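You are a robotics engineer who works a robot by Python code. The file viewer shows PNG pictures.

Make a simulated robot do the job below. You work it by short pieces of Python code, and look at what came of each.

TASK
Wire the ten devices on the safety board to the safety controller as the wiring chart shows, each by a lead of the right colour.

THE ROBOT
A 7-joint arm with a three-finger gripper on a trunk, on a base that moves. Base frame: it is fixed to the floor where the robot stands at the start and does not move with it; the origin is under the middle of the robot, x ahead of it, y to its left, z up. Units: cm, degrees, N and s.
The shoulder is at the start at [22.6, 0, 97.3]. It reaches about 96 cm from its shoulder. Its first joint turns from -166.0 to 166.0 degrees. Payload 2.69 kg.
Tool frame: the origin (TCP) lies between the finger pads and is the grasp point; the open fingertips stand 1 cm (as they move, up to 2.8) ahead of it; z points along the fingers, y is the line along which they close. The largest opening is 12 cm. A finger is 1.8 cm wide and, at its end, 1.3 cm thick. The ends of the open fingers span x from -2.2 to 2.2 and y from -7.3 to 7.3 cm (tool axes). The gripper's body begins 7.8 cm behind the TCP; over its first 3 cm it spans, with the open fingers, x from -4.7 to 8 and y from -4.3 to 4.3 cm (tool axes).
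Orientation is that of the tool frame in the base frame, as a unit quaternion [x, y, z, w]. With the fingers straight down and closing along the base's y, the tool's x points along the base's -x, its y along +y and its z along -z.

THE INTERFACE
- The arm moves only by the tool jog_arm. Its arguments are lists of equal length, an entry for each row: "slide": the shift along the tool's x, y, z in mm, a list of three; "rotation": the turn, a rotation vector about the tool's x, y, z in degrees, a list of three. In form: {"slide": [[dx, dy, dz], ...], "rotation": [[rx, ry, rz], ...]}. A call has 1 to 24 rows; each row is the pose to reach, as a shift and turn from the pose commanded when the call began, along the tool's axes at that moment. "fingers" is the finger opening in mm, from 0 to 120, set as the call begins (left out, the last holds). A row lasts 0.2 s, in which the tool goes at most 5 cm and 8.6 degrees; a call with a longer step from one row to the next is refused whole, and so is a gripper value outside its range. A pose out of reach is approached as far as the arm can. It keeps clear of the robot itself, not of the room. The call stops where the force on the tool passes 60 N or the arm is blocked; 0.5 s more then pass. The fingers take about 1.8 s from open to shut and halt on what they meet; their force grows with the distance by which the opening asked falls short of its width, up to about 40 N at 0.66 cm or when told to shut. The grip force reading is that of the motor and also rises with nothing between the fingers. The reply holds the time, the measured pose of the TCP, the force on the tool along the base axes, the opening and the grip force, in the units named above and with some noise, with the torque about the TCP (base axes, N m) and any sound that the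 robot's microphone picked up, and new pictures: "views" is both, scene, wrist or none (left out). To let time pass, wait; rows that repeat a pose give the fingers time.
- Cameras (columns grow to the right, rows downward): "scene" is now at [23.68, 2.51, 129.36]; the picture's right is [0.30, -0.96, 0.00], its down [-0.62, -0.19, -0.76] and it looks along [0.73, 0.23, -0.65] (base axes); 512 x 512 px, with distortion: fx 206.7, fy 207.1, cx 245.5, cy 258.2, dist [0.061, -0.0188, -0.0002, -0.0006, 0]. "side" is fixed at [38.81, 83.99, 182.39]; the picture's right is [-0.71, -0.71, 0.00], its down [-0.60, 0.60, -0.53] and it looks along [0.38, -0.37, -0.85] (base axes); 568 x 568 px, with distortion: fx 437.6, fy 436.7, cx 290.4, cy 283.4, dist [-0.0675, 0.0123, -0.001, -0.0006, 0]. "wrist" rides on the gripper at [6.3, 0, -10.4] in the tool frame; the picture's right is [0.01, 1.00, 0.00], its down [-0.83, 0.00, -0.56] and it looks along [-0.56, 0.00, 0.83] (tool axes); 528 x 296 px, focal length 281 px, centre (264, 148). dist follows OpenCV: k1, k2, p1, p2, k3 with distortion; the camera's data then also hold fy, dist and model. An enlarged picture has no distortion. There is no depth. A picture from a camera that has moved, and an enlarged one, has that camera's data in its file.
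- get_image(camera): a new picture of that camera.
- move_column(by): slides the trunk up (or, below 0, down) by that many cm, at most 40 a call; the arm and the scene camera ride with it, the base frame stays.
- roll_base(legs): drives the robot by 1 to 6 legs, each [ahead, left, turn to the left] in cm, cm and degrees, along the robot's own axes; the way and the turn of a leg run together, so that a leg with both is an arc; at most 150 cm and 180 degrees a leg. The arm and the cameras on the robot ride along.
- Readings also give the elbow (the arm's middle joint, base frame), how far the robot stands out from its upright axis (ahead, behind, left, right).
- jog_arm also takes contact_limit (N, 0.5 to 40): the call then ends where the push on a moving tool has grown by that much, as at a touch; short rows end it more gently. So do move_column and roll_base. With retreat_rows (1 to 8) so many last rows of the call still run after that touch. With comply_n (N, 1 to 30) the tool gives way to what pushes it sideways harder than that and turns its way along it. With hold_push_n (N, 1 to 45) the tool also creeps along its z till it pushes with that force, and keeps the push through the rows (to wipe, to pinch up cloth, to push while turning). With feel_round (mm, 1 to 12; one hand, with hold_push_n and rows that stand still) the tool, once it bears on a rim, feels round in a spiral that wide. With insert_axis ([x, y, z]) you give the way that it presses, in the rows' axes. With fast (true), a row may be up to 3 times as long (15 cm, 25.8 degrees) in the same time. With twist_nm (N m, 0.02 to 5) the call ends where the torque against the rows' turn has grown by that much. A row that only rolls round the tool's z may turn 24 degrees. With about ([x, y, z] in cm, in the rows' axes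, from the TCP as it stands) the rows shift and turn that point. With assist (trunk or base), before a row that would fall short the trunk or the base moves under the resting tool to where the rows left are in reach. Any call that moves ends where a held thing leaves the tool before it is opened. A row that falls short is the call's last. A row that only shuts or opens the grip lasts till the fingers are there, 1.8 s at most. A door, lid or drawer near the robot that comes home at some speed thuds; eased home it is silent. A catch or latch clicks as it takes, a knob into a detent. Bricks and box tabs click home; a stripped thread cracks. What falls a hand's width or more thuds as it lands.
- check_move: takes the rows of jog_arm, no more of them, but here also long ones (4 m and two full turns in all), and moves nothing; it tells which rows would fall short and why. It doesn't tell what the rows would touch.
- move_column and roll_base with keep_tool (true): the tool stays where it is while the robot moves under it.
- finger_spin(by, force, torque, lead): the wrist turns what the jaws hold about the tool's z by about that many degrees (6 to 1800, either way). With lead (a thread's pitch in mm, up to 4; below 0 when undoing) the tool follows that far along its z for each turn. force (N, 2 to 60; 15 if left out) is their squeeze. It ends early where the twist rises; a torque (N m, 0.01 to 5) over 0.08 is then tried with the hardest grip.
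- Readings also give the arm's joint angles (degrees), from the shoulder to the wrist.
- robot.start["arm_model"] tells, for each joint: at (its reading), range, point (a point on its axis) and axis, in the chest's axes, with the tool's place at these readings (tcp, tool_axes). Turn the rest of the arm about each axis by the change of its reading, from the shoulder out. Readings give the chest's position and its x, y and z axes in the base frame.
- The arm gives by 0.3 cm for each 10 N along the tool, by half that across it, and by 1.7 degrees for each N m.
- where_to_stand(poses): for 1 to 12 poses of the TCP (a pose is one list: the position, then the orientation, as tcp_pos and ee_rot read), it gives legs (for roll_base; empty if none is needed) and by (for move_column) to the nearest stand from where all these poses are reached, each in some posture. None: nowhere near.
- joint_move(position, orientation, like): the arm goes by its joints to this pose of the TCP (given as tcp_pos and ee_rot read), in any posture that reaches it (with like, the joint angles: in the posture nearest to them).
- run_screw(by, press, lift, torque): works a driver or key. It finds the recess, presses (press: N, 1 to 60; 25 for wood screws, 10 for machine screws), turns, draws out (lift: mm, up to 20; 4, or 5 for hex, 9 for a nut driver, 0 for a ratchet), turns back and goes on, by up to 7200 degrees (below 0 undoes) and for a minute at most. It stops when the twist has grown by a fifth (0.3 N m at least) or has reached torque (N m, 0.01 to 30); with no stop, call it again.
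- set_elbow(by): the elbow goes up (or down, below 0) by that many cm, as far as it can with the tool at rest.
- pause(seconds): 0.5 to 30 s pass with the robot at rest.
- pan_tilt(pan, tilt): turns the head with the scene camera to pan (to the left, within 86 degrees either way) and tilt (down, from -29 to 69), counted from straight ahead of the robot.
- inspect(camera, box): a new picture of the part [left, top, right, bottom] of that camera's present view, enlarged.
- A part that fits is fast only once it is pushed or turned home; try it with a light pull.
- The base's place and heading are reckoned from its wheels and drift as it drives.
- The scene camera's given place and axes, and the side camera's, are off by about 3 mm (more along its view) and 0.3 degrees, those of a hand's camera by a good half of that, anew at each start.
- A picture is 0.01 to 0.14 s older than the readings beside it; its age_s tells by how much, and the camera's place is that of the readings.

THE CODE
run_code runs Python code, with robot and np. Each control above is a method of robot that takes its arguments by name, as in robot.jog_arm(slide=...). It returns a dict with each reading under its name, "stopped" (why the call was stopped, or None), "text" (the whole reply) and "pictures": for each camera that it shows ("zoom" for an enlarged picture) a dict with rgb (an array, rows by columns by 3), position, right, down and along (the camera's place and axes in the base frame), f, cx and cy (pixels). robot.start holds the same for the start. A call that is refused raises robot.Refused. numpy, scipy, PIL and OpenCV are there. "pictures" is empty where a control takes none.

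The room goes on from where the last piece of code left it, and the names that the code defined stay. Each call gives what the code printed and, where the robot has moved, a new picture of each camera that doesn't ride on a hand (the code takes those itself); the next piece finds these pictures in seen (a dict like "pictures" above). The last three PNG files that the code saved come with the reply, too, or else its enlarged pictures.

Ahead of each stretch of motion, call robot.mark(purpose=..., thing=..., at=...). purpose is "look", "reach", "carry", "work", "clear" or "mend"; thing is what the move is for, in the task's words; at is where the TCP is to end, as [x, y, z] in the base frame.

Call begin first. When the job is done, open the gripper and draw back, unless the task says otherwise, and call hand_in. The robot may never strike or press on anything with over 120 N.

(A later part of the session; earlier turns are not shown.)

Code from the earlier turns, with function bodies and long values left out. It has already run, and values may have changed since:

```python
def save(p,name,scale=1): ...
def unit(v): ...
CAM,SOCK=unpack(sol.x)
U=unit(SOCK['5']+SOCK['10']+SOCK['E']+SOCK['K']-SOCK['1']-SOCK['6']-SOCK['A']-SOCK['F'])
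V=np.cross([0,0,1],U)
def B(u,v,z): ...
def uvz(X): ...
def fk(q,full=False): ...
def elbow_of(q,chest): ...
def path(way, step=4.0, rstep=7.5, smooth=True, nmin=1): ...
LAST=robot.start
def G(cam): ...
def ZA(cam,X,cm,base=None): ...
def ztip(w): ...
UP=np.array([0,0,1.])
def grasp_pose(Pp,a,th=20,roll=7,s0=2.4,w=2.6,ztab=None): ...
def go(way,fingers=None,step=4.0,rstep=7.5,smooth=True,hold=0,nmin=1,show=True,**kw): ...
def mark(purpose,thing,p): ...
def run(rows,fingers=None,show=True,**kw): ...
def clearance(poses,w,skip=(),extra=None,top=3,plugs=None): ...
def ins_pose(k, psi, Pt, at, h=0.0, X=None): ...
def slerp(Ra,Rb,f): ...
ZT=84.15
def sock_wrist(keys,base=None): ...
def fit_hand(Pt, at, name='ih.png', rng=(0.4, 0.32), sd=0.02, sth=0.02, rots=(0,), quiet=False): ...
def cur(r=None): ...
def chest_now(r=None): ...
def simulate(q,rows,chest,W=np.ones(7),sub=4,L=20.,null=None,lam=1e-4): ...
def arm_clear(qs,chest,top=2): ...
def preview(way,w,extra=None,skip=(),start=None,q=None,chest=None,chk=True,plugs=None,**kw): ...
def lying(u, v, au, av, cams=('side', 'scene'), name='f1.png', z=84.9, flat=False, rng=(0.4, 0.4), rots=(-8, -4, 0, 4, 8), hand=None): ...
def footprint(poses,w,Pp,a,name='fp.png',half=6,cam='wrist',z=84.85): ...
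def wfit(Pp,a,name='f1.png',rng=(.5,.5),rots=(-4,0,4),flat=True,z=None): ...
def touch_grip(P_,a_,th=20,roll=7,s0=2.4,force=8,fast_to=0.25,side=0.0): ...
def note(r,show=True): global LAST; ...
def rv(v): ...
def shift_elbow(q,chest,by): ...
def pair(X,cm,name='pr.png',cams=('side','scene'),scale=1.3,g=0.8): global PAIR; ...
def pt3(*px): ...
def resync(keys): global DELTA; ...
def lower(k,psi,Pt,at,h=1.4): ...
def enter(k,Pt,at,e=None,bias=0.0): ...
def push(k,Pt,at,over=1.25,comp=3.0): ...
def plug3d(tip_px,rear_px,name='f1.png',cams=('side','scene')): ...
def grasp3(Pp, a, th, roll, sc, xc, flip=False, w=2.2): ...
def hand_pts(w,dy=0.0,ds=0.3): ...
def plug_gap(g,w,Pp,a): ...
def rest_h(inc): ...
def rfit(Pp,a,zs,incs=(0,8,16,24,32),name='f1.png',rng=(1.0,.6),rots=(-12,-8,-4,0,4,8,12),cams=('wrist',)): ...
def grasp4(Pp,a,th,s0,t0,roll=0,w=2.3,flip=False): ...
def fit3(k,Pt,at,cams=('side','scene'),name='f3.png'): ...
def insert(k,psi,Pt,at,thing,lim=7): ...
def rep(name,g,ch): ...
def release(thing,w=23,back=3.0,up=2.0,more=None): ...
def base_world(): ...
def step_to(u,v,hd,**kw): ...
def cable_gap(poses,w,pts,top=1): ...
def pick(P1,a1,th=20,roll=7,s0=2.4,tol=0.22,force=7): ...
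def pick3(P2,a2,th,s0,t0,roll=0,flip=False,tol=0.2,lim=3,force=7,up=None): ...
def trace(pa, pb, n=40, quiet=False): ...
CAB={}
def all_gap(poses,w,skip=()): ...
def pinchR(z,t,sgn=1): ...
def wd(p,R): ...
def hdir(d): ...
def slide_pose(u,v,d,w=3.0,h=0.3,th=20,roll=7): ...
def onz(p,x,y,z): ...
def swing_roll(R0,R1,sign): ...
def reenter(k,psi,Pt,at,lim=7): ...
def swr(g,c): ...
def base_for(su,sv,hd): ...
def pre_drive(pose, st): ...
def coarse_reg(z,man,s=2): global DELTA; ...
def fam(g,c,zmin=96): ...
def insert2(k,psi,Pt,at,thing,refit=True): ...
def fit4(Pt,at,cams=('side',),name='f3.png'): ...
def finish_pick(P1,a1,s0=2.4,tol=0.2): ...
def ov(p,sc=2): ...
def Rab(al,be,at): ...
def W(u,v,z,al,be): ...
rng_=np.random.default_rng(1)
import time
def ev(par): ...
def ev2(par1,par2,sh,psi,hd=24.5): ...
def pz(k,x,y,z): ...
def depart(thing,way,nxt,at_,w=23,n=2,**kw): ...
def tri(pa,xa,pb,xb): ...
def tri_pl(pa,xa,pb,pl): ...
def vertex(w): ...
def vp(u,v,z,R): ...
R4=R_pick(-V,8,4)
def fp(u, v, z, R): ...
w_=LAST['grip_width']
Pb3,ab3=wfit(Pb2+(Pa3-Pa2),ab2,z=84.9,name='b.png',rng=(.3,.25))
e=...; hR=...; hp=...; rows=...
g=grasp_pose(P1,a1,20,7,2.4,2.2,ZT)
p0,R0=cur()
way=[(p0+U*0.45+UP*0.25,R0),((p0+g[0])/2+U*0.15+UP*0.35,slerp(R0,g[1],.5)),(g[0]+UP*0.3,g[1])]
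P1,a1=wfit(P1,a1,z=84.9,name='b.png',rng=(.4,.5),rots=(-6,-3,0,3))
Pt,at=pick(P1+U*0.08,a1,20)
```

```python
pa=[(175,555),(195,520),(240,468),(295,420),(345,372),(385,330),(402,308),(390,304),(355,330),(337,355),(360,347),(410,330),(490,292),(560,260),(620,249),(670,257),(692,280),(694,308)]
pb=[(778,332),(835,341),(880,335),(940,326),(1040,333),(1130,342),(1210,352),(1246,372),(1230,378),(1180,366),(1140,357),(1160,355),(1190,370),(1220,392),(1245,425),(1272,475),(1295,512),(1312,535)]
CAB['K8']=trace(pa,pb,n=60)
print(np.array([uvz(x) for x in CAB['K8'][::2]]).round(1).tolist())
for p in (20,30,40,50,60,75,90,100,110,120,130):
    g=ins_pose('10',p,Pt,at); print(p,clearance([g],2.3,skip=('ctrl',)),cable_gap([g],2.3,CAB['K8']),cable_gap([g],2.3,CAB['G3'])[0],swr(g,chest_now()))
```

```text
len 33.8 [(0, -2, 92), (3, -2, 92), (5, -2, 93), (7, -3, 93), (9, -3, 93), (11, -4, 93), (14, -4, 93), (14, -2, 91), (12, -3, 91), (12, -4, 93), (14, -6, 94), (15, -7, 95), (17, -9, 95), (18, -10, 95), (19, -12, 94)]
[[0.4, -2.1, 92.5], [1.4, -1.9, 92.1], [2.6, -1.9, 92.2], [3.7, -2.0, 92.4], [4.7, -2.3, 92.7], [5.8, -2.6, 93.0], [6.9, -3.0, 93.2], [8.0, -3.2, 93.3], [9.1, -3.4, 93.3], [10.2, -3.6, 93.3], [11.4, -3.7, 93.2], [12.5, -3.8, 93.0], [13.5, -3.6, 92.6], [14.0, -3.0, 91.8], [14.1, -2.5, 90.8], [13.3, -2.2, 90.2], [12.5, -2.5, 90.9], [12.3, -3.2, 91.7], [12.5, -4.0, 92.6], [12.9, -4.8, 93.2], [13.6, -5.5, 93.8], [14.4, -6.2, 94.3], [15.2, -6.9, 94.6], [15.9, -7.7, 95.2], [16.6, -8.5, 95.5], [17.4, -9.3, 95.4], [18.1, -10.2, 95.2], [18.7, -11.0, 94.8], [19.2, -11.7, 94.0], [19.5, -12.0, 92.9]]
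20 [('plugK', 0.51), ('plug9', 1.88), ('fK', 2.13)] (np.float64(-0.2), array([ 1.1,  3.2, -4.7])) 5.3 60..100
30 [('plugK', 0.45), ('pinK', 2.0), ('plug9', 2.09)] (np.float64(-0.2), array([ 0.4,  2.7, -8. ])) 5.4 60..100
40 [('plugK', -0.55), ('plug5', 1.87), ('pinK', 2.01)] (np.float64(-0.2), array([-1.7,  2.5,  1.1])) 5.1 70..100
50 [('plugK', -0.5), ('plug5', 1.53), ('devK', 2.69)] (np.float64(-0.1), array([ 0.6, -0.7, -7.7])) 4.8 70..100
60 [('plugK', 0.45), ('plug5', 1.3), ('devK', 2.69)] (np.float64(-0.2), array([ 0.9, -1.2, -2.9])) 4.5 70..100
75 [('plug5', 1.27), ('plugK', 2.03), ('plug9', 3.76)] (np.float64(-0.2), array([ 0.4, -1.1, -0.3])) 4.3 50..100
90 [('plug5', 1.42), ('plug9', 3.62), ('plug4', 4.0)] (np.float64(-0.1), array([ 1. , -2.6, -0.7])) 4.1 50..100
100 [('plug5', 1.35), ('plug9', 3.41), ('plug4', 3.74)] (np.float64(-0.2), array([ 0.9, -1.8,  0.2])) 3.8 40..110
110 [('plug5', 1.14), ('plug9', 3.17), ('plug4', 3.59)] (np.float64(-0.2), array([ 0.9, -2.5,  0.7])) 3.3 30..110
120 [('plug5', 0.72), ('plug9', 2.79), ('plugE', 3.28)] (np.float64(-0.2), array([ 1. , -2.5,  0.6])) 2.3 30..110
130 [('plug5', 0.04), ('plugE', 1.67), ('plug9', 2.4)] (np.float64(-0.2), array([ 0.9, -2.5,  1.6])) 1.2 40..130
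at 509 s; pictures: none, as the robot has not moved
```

```python
psi=100; ip,iR=ins_pose('10',psi,Pt,at); p0,R0=cur()
for par in ([(36,1.5,92,280,45),(28,-1.5,96.5,305,85),(18,-1,98,350,90),(11.5,-1.5,96.5,368,90)],
            [(36,2,92,275,55),(29,-1,96.5,290,90),(19,-1,98.5,335,90),(11.5,-1.5,96.5,365,90)]):
    way=[(p0+UP*2.5-V*0.5,R0)]+[W(*x) for x in par]+[(ip+UP*3.6+V*0.5,iR)]
    preview(way+[(ip,iR)],1.5,skip=('table','ctrl'),chk=False)
    rows=path([(p0,R0)]+way); print(all_gap(rows,1.5))
```

```text
hand [('plug5', 1.24), ('plug9', 3.47), ('plug4', 4.06)] arm [('table', 1.6), ('chart', 10.8)] 
 q end [ 48.  75. -75.  92. -50.  59. -57.] elbow [ 60. -23.  92.] lowest [ 60. -23.  92.] q1max 83.0 q4max 136.0 q6 15.0 110.0 maxstep 35.0 miss 0.00
[(0.6, 'K8', [-1.7, -1.9, 3.0]), (2.1, 'C5', [-2.3, 4.4, 2.5])]
 hand [('plug5', 1.25), ('plug9', 3.47), ('plug4', 4.06)] arm [('table', 7.7), ('board', 10.0)] 
 q end [  45.  114. -116.   92. -161.  -48.   75.] elbow [ 57. -23. 114.] lowest [ 73. -35. 104.] q1max 81.0 q4max 141.0 q6 -48.0 110.0 maxstep 42.0 miss 0.00
[(0.6, 'K8', [-1.7, -1.9, 3.0]), (2.1, 'C5', [-2.3, 4.4, 2.5])]
at 509 s; pictures: none, as the robot has not moved
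```

```python
c=chest_now(); q0=LAST['joint angles']
def ev3(par,psi):
    ip,iR=ins_pose('10',psi,Pt,at)
    way=[(p0+UP*2.5-V*0.5,R0)]+[W(*x) for x in par]+[(ip+UP*3.6+V*0.5,iR),(ip,iR)]
    rows=path([(p0,R0)]+way); qs=simulate(q0,rows,c,sub=2); el=np.array([uvz(elbow_of(x,c)) for x in qs])
    p,R=fk(qs[-1]); miss=np.linalg.norm(c[0]+c[1]@p-rows[-1][0])
    return dict(n=len(rows),el=el[-1].round(0).tolist(),cl=arm_clear(qs[::2],c,1)[0][1],ms=abs(np.diff(qs,axis=0)).max().round(0),q6=qs[:,5].min().round(0),q4=qs[:,3].max().round(0),miss=round(miss,2),qe=qs[-1].round(0).tolist())
res=[]; t=time.time()
for i in range(120):
    psi=rng_.choice([85,92,100])
    a1_=rng_.uniform(265,300); a2_=rng_.uniform(a1_,340); a3_=rng_.uniform(max(a2_,325),270+psi); b1=rng_.uniform(25,75); b2=rng_.uniform(b1,95); b3=rng_.uniform(min(b2,88),95)
    par=[(36,1.5,92,a1_,b1),(28,-1.5,96.5,a2_,b2),(18,-1,98,a3_,b3),(11.5,-1.5,96.5,270+psi-2,rng_.uniform(min(b3,88),90))]
    e=ev3(par,psi); res.append((e,psi,np.round(par,1).tolist()))
    if time.time()-t>40: break
good=sorted([x for x in res if x[0]['q6']>18 and x[0]['ms']<22 and x[0]['miss']<.1],key=lambda x:-x[0]['cl'])
for x in good[:6]: print(x)
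print(len(res))
```

```text
({'n': 22, 'el': [64.0, -25.0, 93.0], 'cl': 5.5, 'ms': np.float64(19.0), 'q6': np.float64(25.0), 'q4': np.float64(134.0), 'miss': np.float64(0.0), 'qe': [56.0, 77.0, -81.0, 106.0, -63.0, 41.0, -39.0]}, np.int64(85), [[36.0, 1.5, 92.0, 294.3, 53.0], [28.0, -1.5, 96.5, 296.9, 79.1], [18.0, -1.0, 98.0, 336.6, 83.0], [11.5, -1.5, 96.5, 353.0, 85.8]])
({'n': 22, 'el': [63.0, -25.0, 93.0], 'cl': 5.2, 'ms': np.float64(16.0), 'q6': np.float64(26.0), 'q4': np.float64(130.0), 'miss': np.float64(0.0), 'qe': [56.0, 76.0, -80.0, 106.0, -64.0, 42.0, -38.0]}, np.int64(85), [[36.0, 1.5, 92.0, 288.6, 72.6], [28.0, -1.5, 96.5, 317.9, 76.1], [18.0, -1.0, 98.0, 329.8, 85.7], [11.5, -1.5, 96.5, 353.0, 86.3]])
({'n': 26, 'el': [63.0, -25.0, 93.0], 'cl': 4.9, 'ms': np.float64(16.0), 'q6': np.float64(36.0), 'q4': np.float64(129.0), 'miss': np.float64(0.0), 'qe': [56.0, 76.0, -80.0, 106.0, -64.0, 42.0, -38.0]}, np.int64(85), [[36.0, 1.5, 92.0, 269.3, 66.7], [28.0, -1.5, 96.5, 337.6, 76.8], [18.0, -1.0, 98.0, 349.6, 94.0], [11.5, -1.5, 96.5, 353.0, 89.6]])
({'n': 22, 'el': [63.0, -25.0, 92.0], 'cl': 4.6, 'ms': np.float64(16.0), 'q6': np.float64(27.0), 'q4': np.float64(131.0), 'miss': np.float64(0.0), 'qe': [56.0, 75.0, -79.0, 106.0, -65.0, 42.0, -38.0]}, np.int64(85), [[36.0, 1.5, 92.0, 287.5, 41.0], [28.0, -1.5, 96.5, 316.9, 87.6], [18.0, -1.0, 98.0, 345.4, 90.6], [11.5, -1.5, 96.5, 353.0, 88.3]])
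({'n': 22, 'el': [63.0, -25.0, 92.0], 'cl': 4.4, 'ms': np.float64(15.0), 'q6': np.float64(31.0), 'q4': np.float64(129.0), 'miss': np.float64(0.0), 'qe': [56.0, 75.0, -79.0, 106.0, -65.0, 43.0, -37.0]}, np.int64(85), [[36.0, 1.5, 92.0, 295.5, 71.5], [28.0, -1.5, 96.5, 312.6, 77.0], [18.0, -1.0, 98.0, 340.1, 90.1], [11.5, -1.5, 96.5, 353.0, 89.0]])
({'n': 26, 'el': [63.0, -25.0, 92.0], 'cl': 4.2, 'ms': np.float64(16.0), 'q6': np.float64(43.0), 'q4': np.float64(128.0), 'miss': np.float64(0.0), 'qe': [55.0, 75.0, -79.0, 106.0, -66.0, 43.0, -37.0]}, np.int64(85), [[36.0, 1.5, 92.0, 267.2, 66.9], [28.0, -1.5, 96.5, 328.2, 67.2], [18.0, -1.0, 98.0, 354.2, 80.3], [11.5, -1.5, 96.5, 353.0, 86.0]])
120
at 509 s; pictures: none, as the robot has not moved
```

```python
psi=87; ip,iR=ins_pose('10',psi,Pt,at)
way=[(p0+UP*2.5-V*0.5,R0)]+[W(*x) for x in [(36,1.5,92,287,62),(28,-1.5,96,315,80),(18,-1,97.5,340,88),(11.8,-1.5,96,355,89)]]+[(ip+UP*3.6+V*0.5,iR)]
preview(way,1.5,skip=('table',),chk=False)
mark('carry','yellow lead to port 10',ip+UP*3.6)
go(way,hold=1)
print(arm_clear([LAST['joint angles']],chest_now()))
save(G('wrist'),'w.png',2)
pair(B(22,0,92),20)
```

```text
hand [('plug5', 1.43), ('ctrl', 3.98), ('plug9', 4.56)] arm [('table', 3.8), ('chart', 10.7)] 
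 q end [ 53.  78. -75. 103. -61.  47. -38.] elbow [ 62. -24.  94.] lowest [ 62. -24.  94.] q1max 84.0 q4max 129.0 q6 30.0 111.0 maxstep 16.0 miss 0.00
t 513.6 stop  | tcp [13.04 -1.88 95.85] Fuv [-0.44  0.72  0.4 ] grip 1.51 24.7  
   q [ 52.  73. -71. 103. -67.  52. -36.] elb [ 62. -24.  91.] []
   err [-0.19 -0.02 -0.4 ] 0.33
[('table', 1.1), ('plugK', 15.6)]
at 514 s; pictures: scene, side, w.png, pr.png
```

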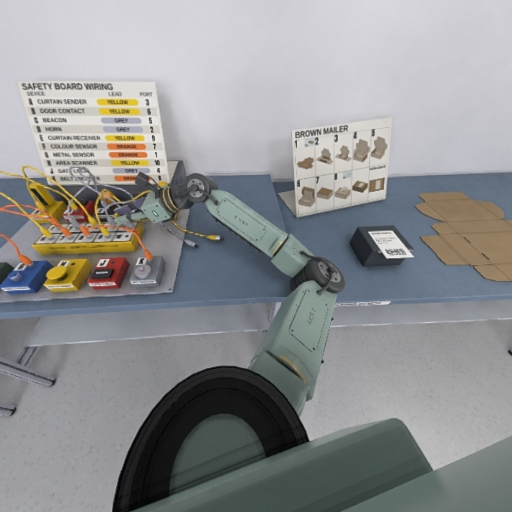

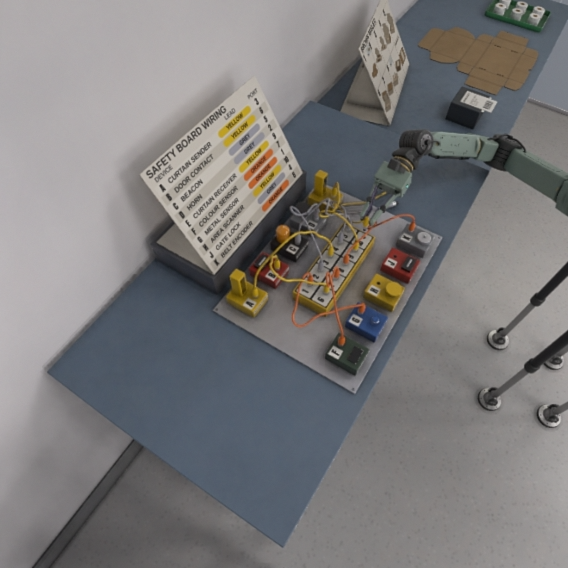

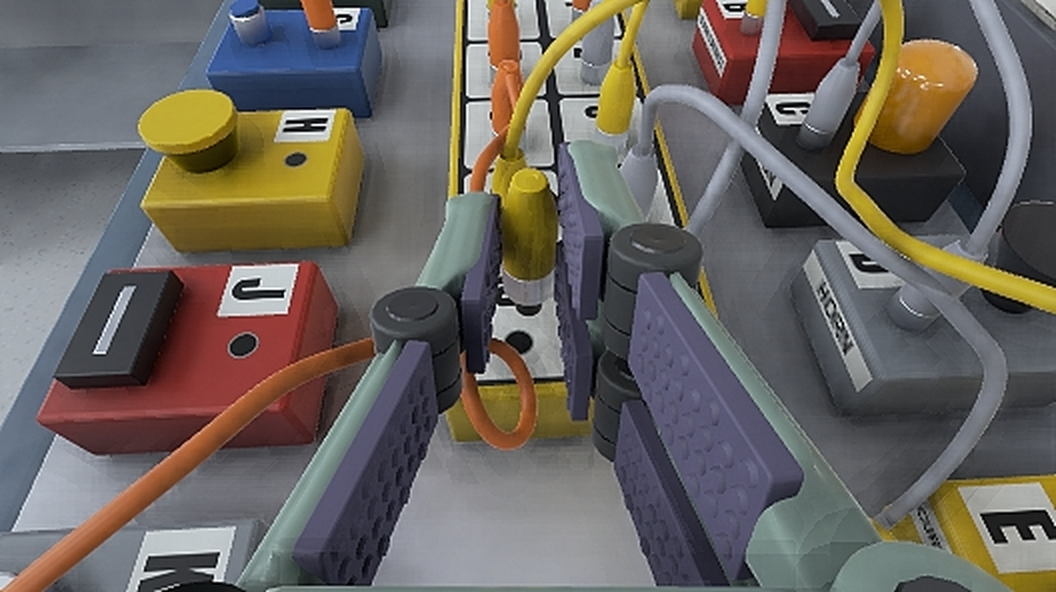

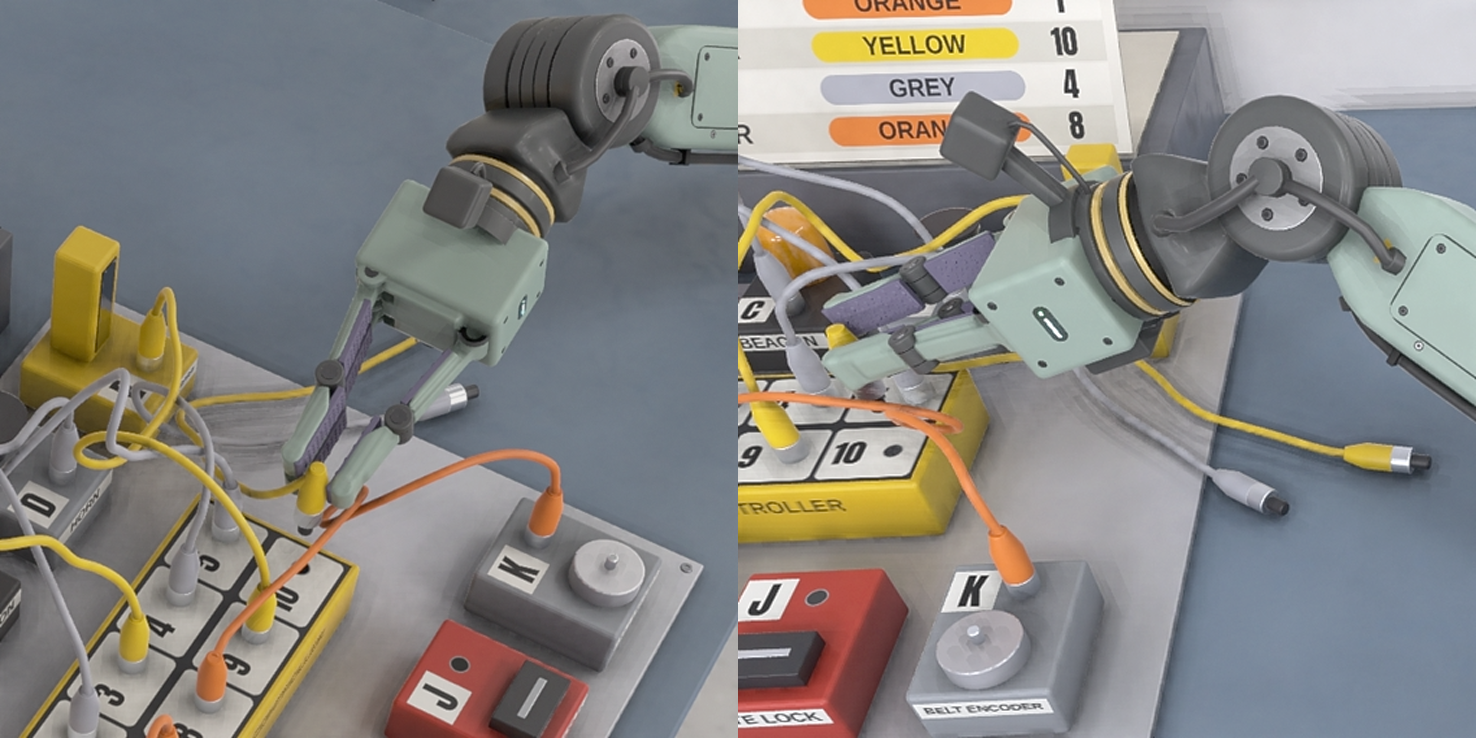

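```python
print(fam(cur(),chest_now(),90)); 
r=note(robot.set_elbow(by=9))
print(arm_clear([LAST['joint angles']],chest_now()))
_=preview([(ip,iR)],1.5,skip=('ctrl',),chk=False)
Pt1,at1=fit_hand(Pt,at,sd=.03)
print(sock_wrist(['10','J','H']))
save(ZA('wrist',SOCK['10']+UP*1.5,3),'w.png',2)
```

```text
[(50, [50, 123, 103, 34, 34, -109]), (60, [53, 116, 103, 17, 31, -95]), (70, [55, 108, 103, -3, 30, -80]), (80, [56, 100, 103, -22, 32, -65]), (90, [56, 92, 103, -38, 36, -53]), (100, [55, 85, 103, -51, 41, -44]), (110, [54, 77, 103, -62, 48, -38])]
t 514.9 stop  | tcp [12.98 -1.9  95.9 ] Fuv [-0.7   0.07 -0.7 ] grip 1.51 24.4  
   q [ 56.  89. -84. 103. -44.  38. -48.] elb [ 64. -24. 100.] []
[('table', 10.0), ('plugK', 15.4)]
 hand [('plug5', 1.81), ('plug9', 3.64), ('plugK', 4.31)] arm [('table', 8.2), ('board', 13.2)] 
 q end [ 56.  86. -87. 105. -46.  36. -50.] elbow [ 64. -25.  98.] lowest [ 64. -25.  98.] q1max 56.0 q4max 105.0 q6 36.0 36.0 maxstep 0 miss 0.00
in hand: shoulder [-2.33  0.06  3.37] theta 19.5 yaw -0.0 s0 2.44 t0 0.09
   n 90 med 0.009
   10 [0.18 0.11] 0.84
   J [0.24 0.12] 0.84
   H [0.29 0.11] 0.67
[('10', array([ 79.25,   8.08, 105.55]), array([-0.11,  0.5 , -0.86])), ('J', array([ 79.25,   8.08, 105.55]), array([-0.52,  0.37, -0.77])), ('H', array([ 79.25,   8.08, 105.55]), array([-0.49,  0.63, -0.6 ]))]
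at 515 s; pictures: scene, side, ih.png, w.png
```

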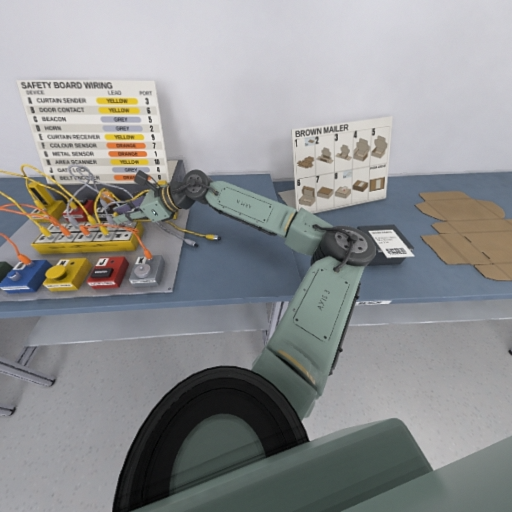

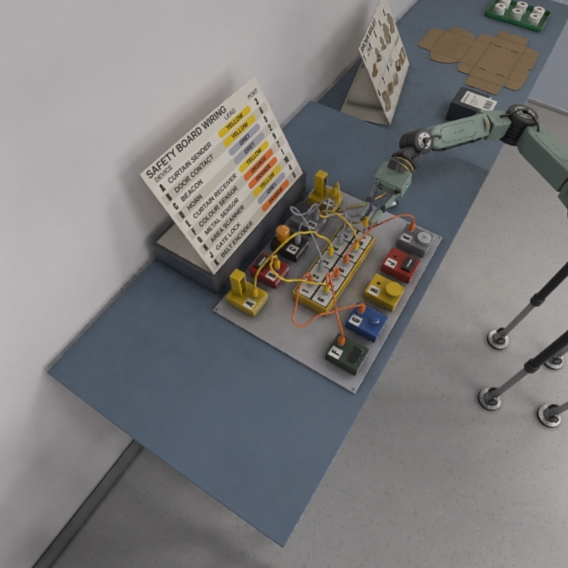

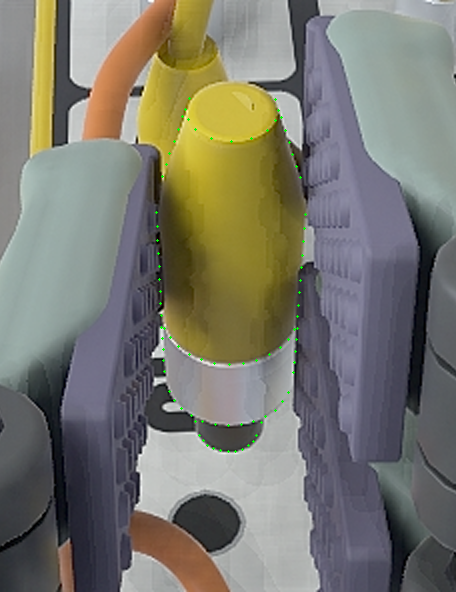

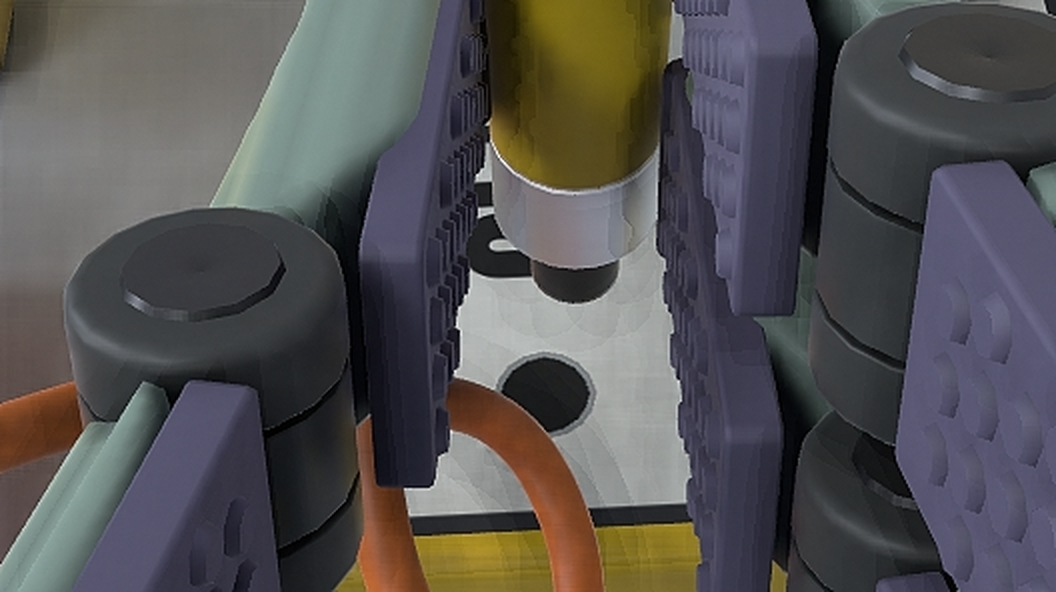

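```python
resync(['10'])
Pt3,at3=fit3('10',Pt1,at1)
```

```text
10 [0.18 0.11] 0.84
   shift [0.18 0.11 0.  ]
   side socket 10 off [-0.   -0.02] score 0.56
   scene socket 10 off [ 0.01 -0.01] score 0.75
plug [10.62 -1.98 92.52] dir [ 0.01 -0.01 -1.  ] [(90, 0.016), (83, 0.027), (56, 0.027)]
in hand: shoulder [-2.3   0.11  3.35] theta 19.7 yaw 0.3 s0 2.40 t0 0.10
at 515 s; pictures: f3.png
```

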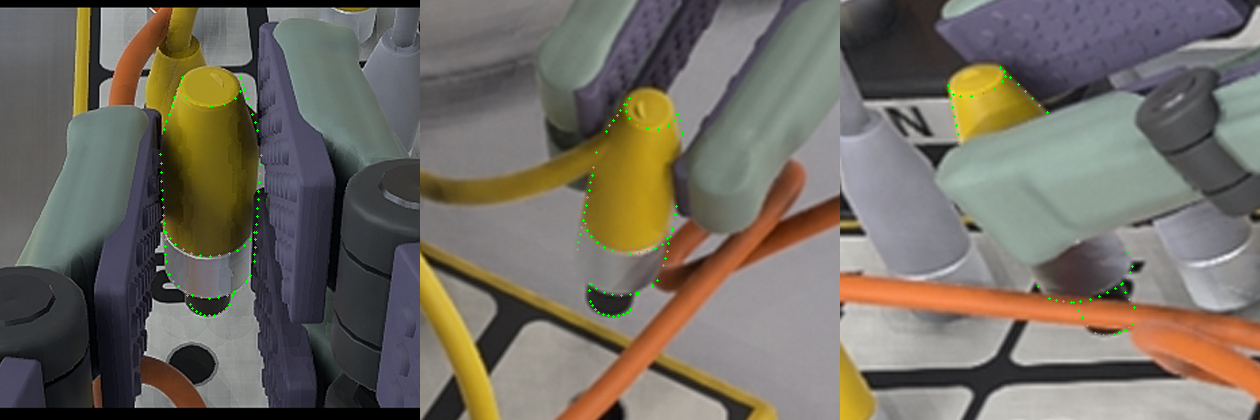

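```python
Pt,at=np.array([-2.28,0.07,3.31]),unit(at3+at1)
ok=insert2('10',psi,Pt,at,'yellow lead into port 10'); print(ok)
save(ZA('wrist',SOCK['10']+UP*1.5,3),'w.png',2)
pair(B(22,0,90),17)
```

```text
tip - socket [-0.32 -0.27  0.38]
t 518.1 stop stopped in row 8: the force on the tool changed by as much as was aske | tcp [12.91 -2.22 93.11] Fuv [-0.46 -0.61  1.5 ] grip 1.51 24.8  
   q [ 56.  86. -86. 104. -46.  37. -51.] elb [ 64. -25.  98.] []
   shoulder - socket [0.14 0.23 0.88]
False
at 518 s; pictures: scene, side, w.png, pr.png
```

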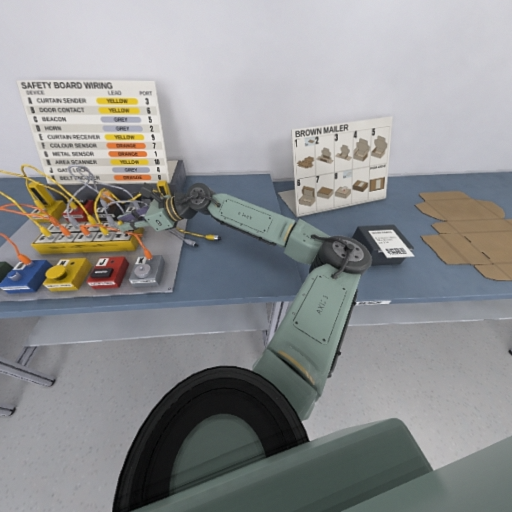

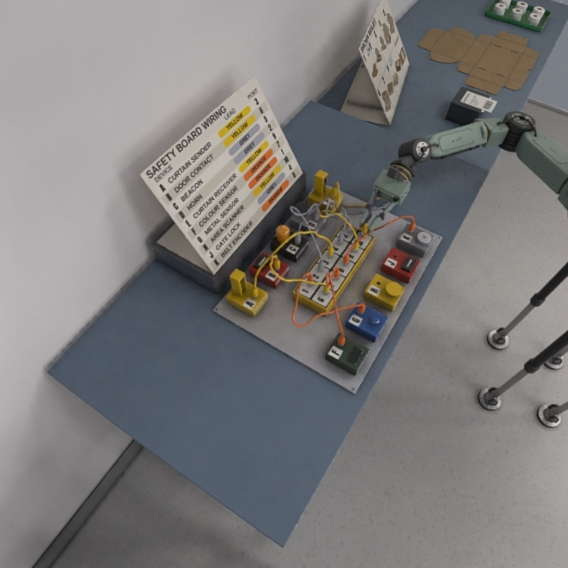

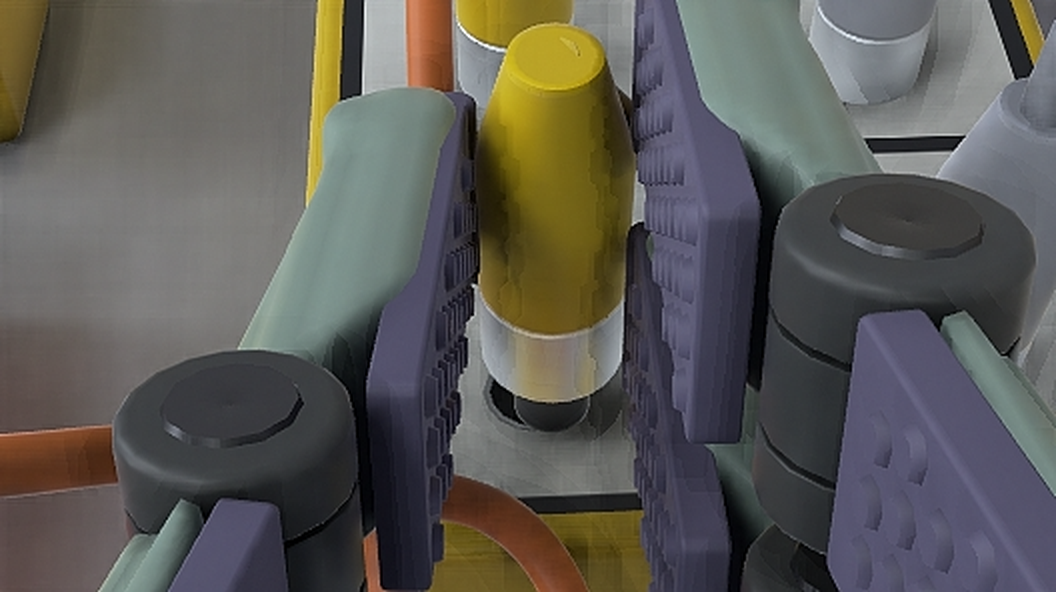

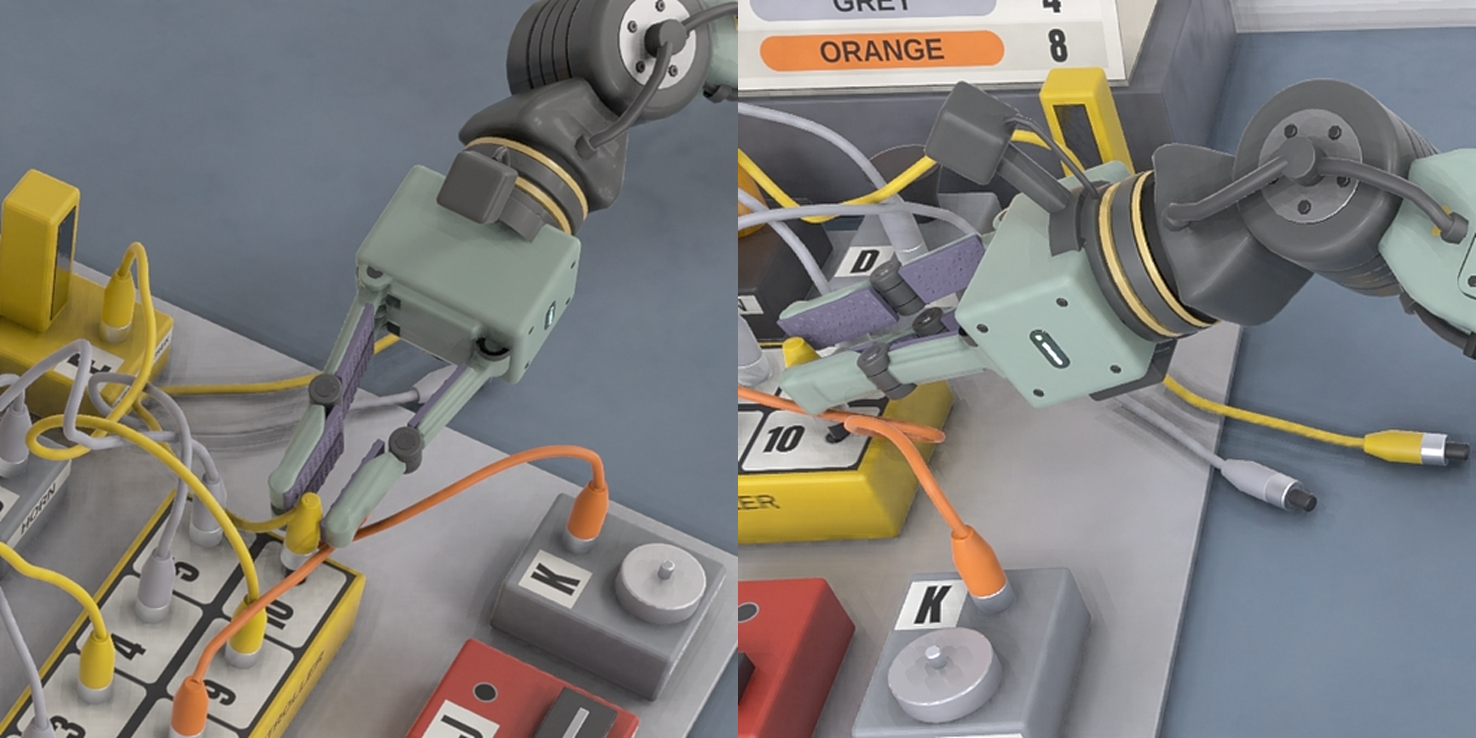

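```python
ok=reenter('10',psi,Pt,at); print(ok)
save(ZA('wrist',SOCK['10']+UP*1.5,3),'w.png',2)
```

```text
t 520.9 stop stopped in row 11: the force on the tool changed by as much as was ask | tcp [12.63 -2.4  92.66] Fuv [-1.16 -0.54 -1.1 ] grip 1.51 24.2  
   q [ 56.  86. -86. 104. -47.  36. -50.] elb [ 64. -25.  98.] []
   shoulder - socket [ 0.   -0.06  0.49]
t 523.6 stop  | tcp [12.78 -2.41 91.99] Fuv [-1.45 -0.06 -4.8 ] grip 1.51 24.2 HEARD snap 
   q [ 56.  85. -87. 104. -47.  36. -50.] elb [ 64. -25.  97.] []
   shoulder - socket [-0.01  0.12 -0.04] lean [ 0.59 -0.14]
True
at 524 s; pictures: scene, side, w.png
```

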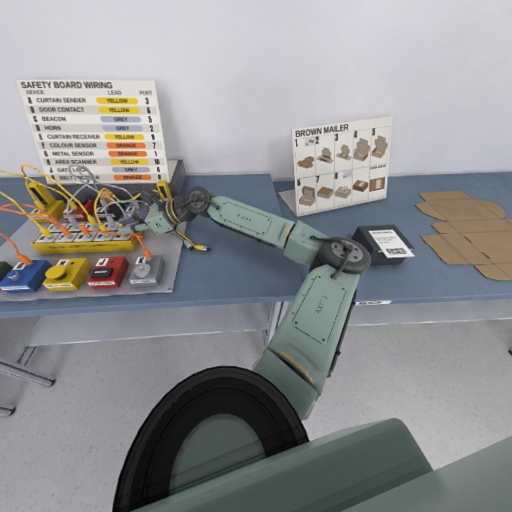

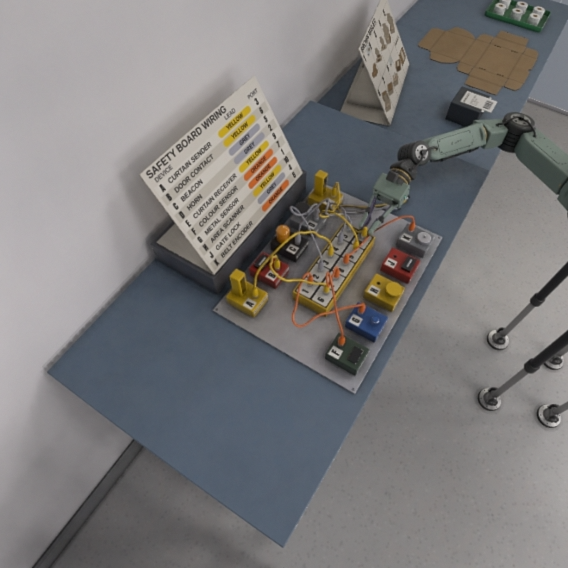

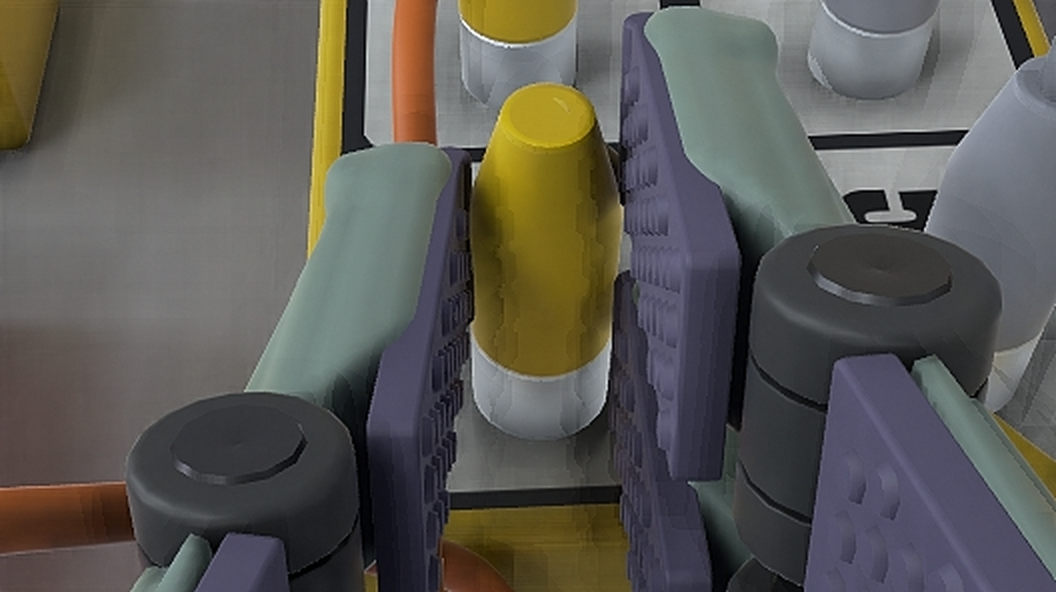

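```python
pair(B(24,1,88),13)
```

```text
at 524 s; pictures: pr.png
```

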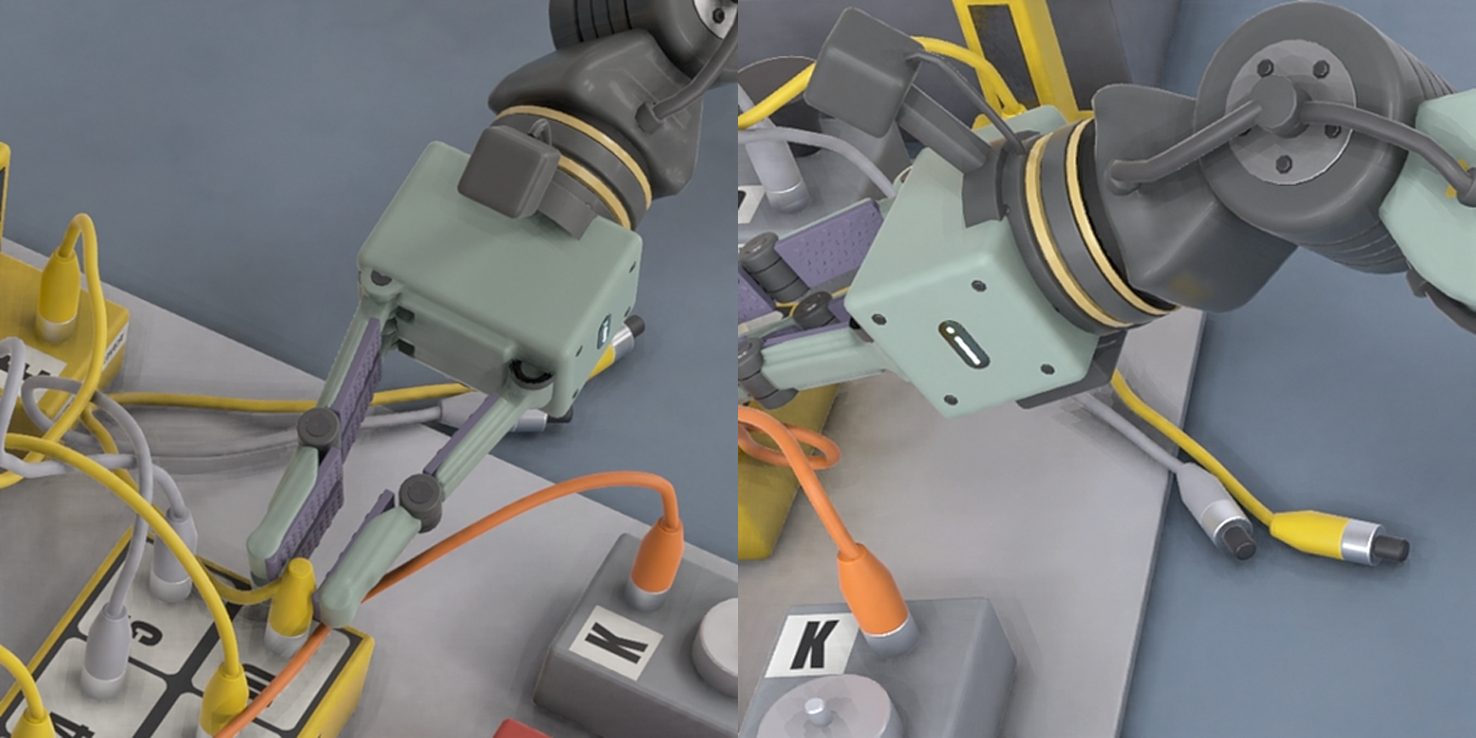

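```python
sh=uvz(pz(1,1372,545,84.9)); re=uvz(pz(1,1275,524,84.9)); d=unit(sh-re)
P2,a2=lying(sh[0],sh[1],d[0],d[1],cams=('scene',),name='a.png')
sh=uvz(pz(1,1233,532,84.9)); re=uvz(pz(1,1186,468,84.9)); d=unit(sh-re)
Pg,ag=lying(sh[0],sh[1],d[0],d[1],cams=('scene',),name='b.png',rng=(.6,.5))
g2=grasp_pose(P2,a2,20,7,2.4,2.3,ZT); hov=(g2[0]+UP*3.2,g2[1])
p0,R0=cur(); f=swing_roll(R0,g2[1],0); hd=unit(R0[:,2]*[1,1,0])
way=[(p0-hd*1.2+UP*0.7,R0),(p0-hd*4+UP*3,f(.08,.08)),(B(24.5,-3.5,96.5),f(.5,.5)),(hov[0]+UP*3,f(.92,.92)),hov]
preview(way,2.3,skip=('plug10',)); _=preview(way+[g2],2.3,skip=('table','plug10'),chk=False)
print(clearance([g2],2.3),all_gap(path([cur()]+way)[3:]+[g2],2.3,skip=('G3',)))
```

```text
plug [33.94 -5.52 84.9 ] dir [ 0.94 -0.33  0.  ] [(95, 0.008)]
plug [28.71 -4.68 84.9 ] dir [ 0.53 -0.85 -0.01] [(95, 0.009)]
swing 91 roll 16
 hand [('plug5', 2.77), ('ctrl', 3.06), ('table', 3.21)] arm [('table', 11.4), ('plugK', 15.8)] 
 q end [  39.  123. -102.   96.  -67.   95.   -7.] elbow [ 52. -24. 119.] lowest [ 65. -26. 101.] q1max 61.0 q4max 105.0 q6 41.0 95.0 maxstep 7.0 miss 0.01
13 every row is in reach
 hand [('plug5', 2.73), ('ctrl', 3.01), ('board', 3.58)] arm [('table', 11.3), ('plugK', 12.8)] 
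 q end [  38.  121. -105.   98.  -69.   92.   -5.] elbow [ 52. -23. 118.] lowest [ 65. -26. 101.] q1max 61.0 q4max 105.0 q6 41.0 95.0 maxstep 7.0 miss 0.01
[('table', 0.01), ('board', 3.58), ('plugK', 5.56)] [(3.1, 'K8', [2.5, -4.9, 4.5]), (8.0, 'C5', [6.5, 4.7, 9.4])]
at 524 s; pictures: scene, side, a.png, b.png
```

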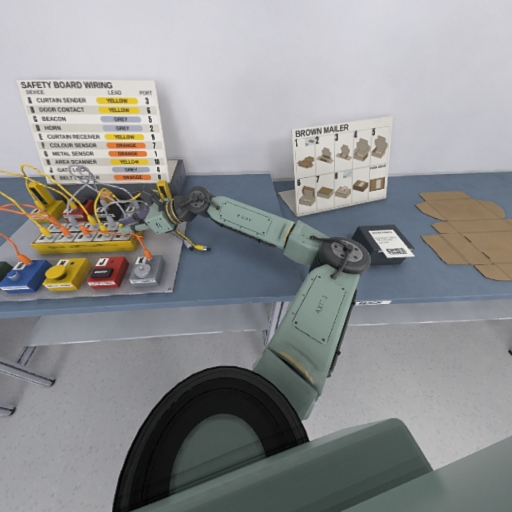

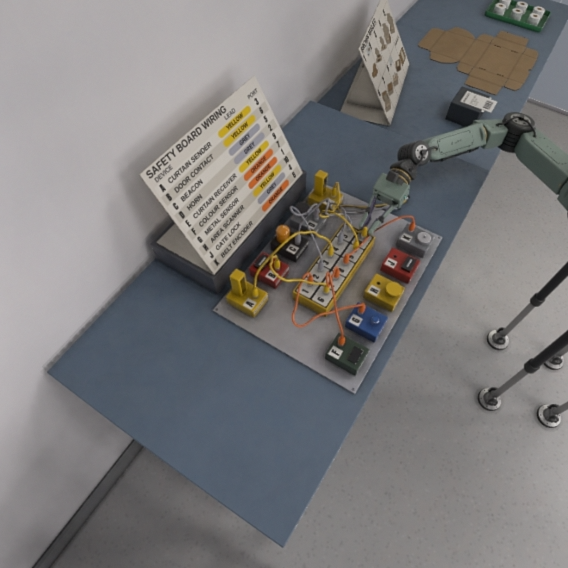

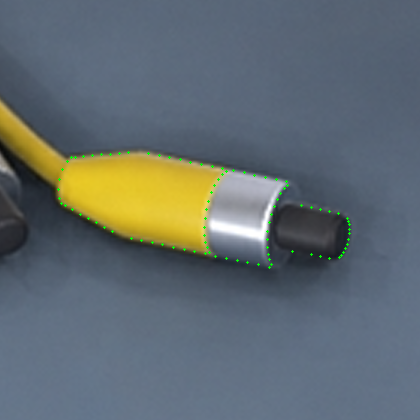

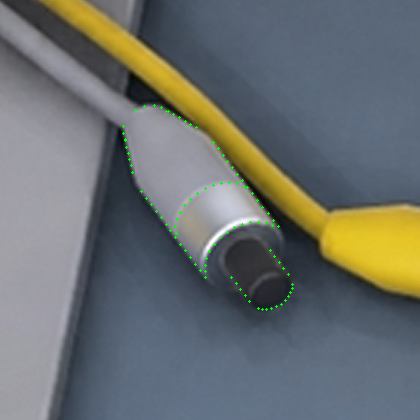

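```python
depart('yellow lead in port 10',way,'free plug of the yellow lead from port 10',g2[0])
P1,a1=wfit(P2,a2,z=84.9,rng=(.7,.7),rots=(-8,-4,0,4,8))
print((P1-P2)@np.c_[U,V,UP])
footprint([grasp_pose(P1,a1,20,7,2.4,2.3,ZT)],2.3,P1,a1)
pair(B(15,0,90),13)
```

```text
t 529.3 stop  | tcp [30.71 -4.47 90.33] Fuv [0.53 0.49 0.1 ] grip 2.27 0.0  
   q [ 39. 115. -95.  96. -74. 102.  -5.] elb [ 53. -22. 115.] []
plug [33.54 -5.85 84.9 ] dir [ 0.92 -0.38  0.  ] [(19, 0.028)]
[-0.4  -0.33  0.  ]
at 529 s; pictures: scene, side, f1.png, fp.png, pr.png
```

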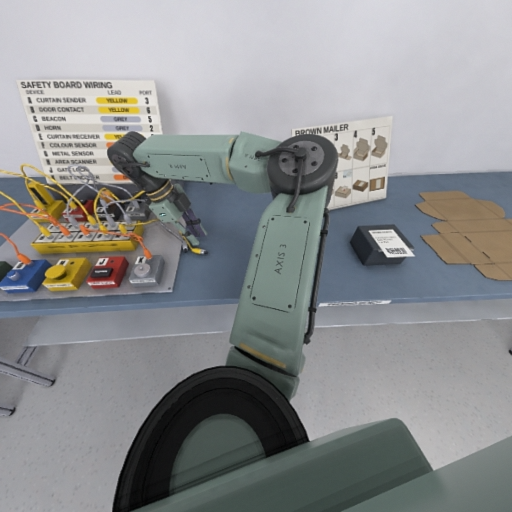

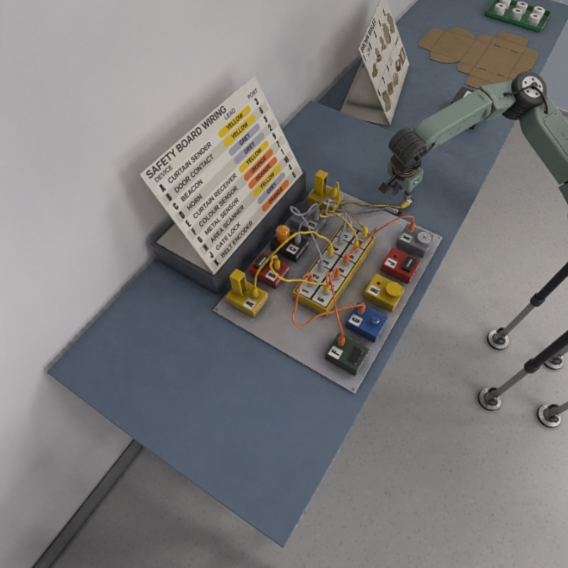

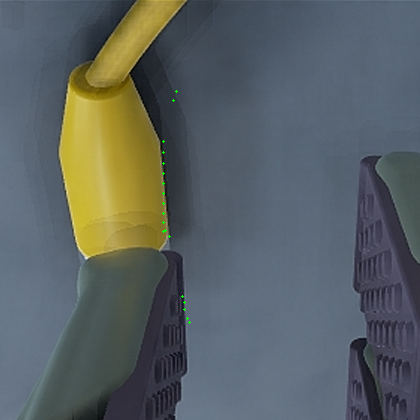

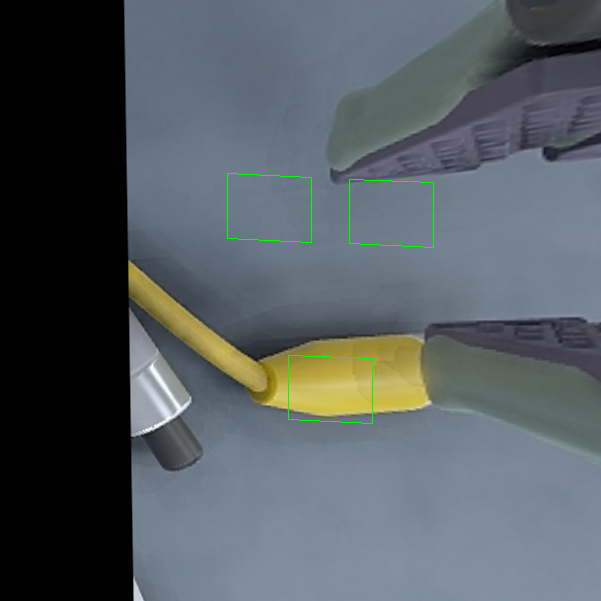

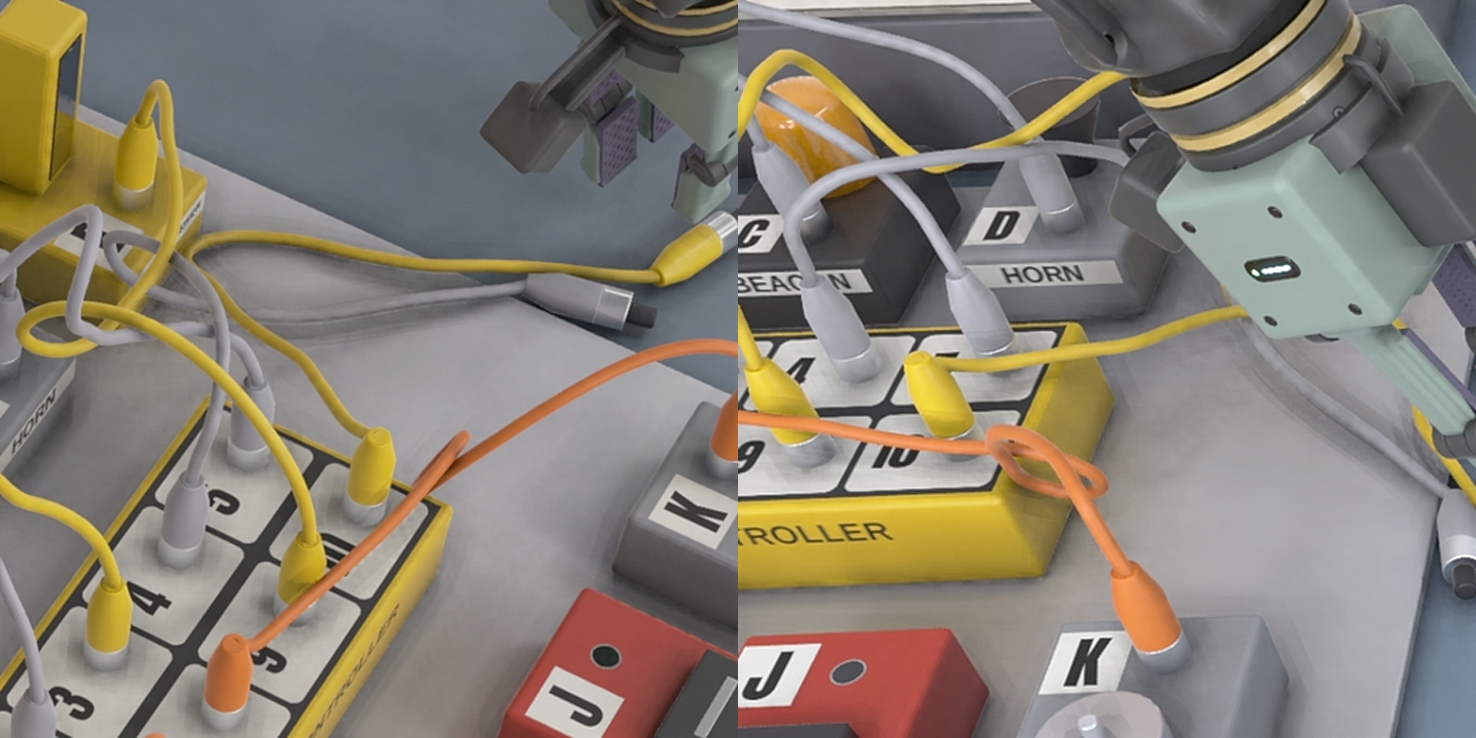

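```python
l=np.cross(UP,a1)
Pq=P1-l*1.45+a1*0.3
hp,hR=cur(); hand=(hp,hR,2.4)
aq=unit(a1+l*0.05)
P2,a2=lying(*uvz(Pq)[:2],aq@U,aq@V,cams=('side','scene'),name='a.png',rng=(.6,.5),hand=hand)
P1,a1=wfit(P2,a2,z=84.9,rng=(.3,.3),rots=(-3,0,3))
footprint([grasp_pose(P1,a1,20,7,2.4,2.3,ZT)],2.3,P1,a1)
```

```text
plug [33.32 -6.98 84.92] dir [ 0.95 -0.32  0.  ] [(79, 0.011), (95, 0.011)]
plug [33.21 -7.16 84.9 ] dir [ 0.95 -0.31 -0.  ] [(41, 0.008)]
at 529 s; pictures: a.png, f1.png, fp.png
```

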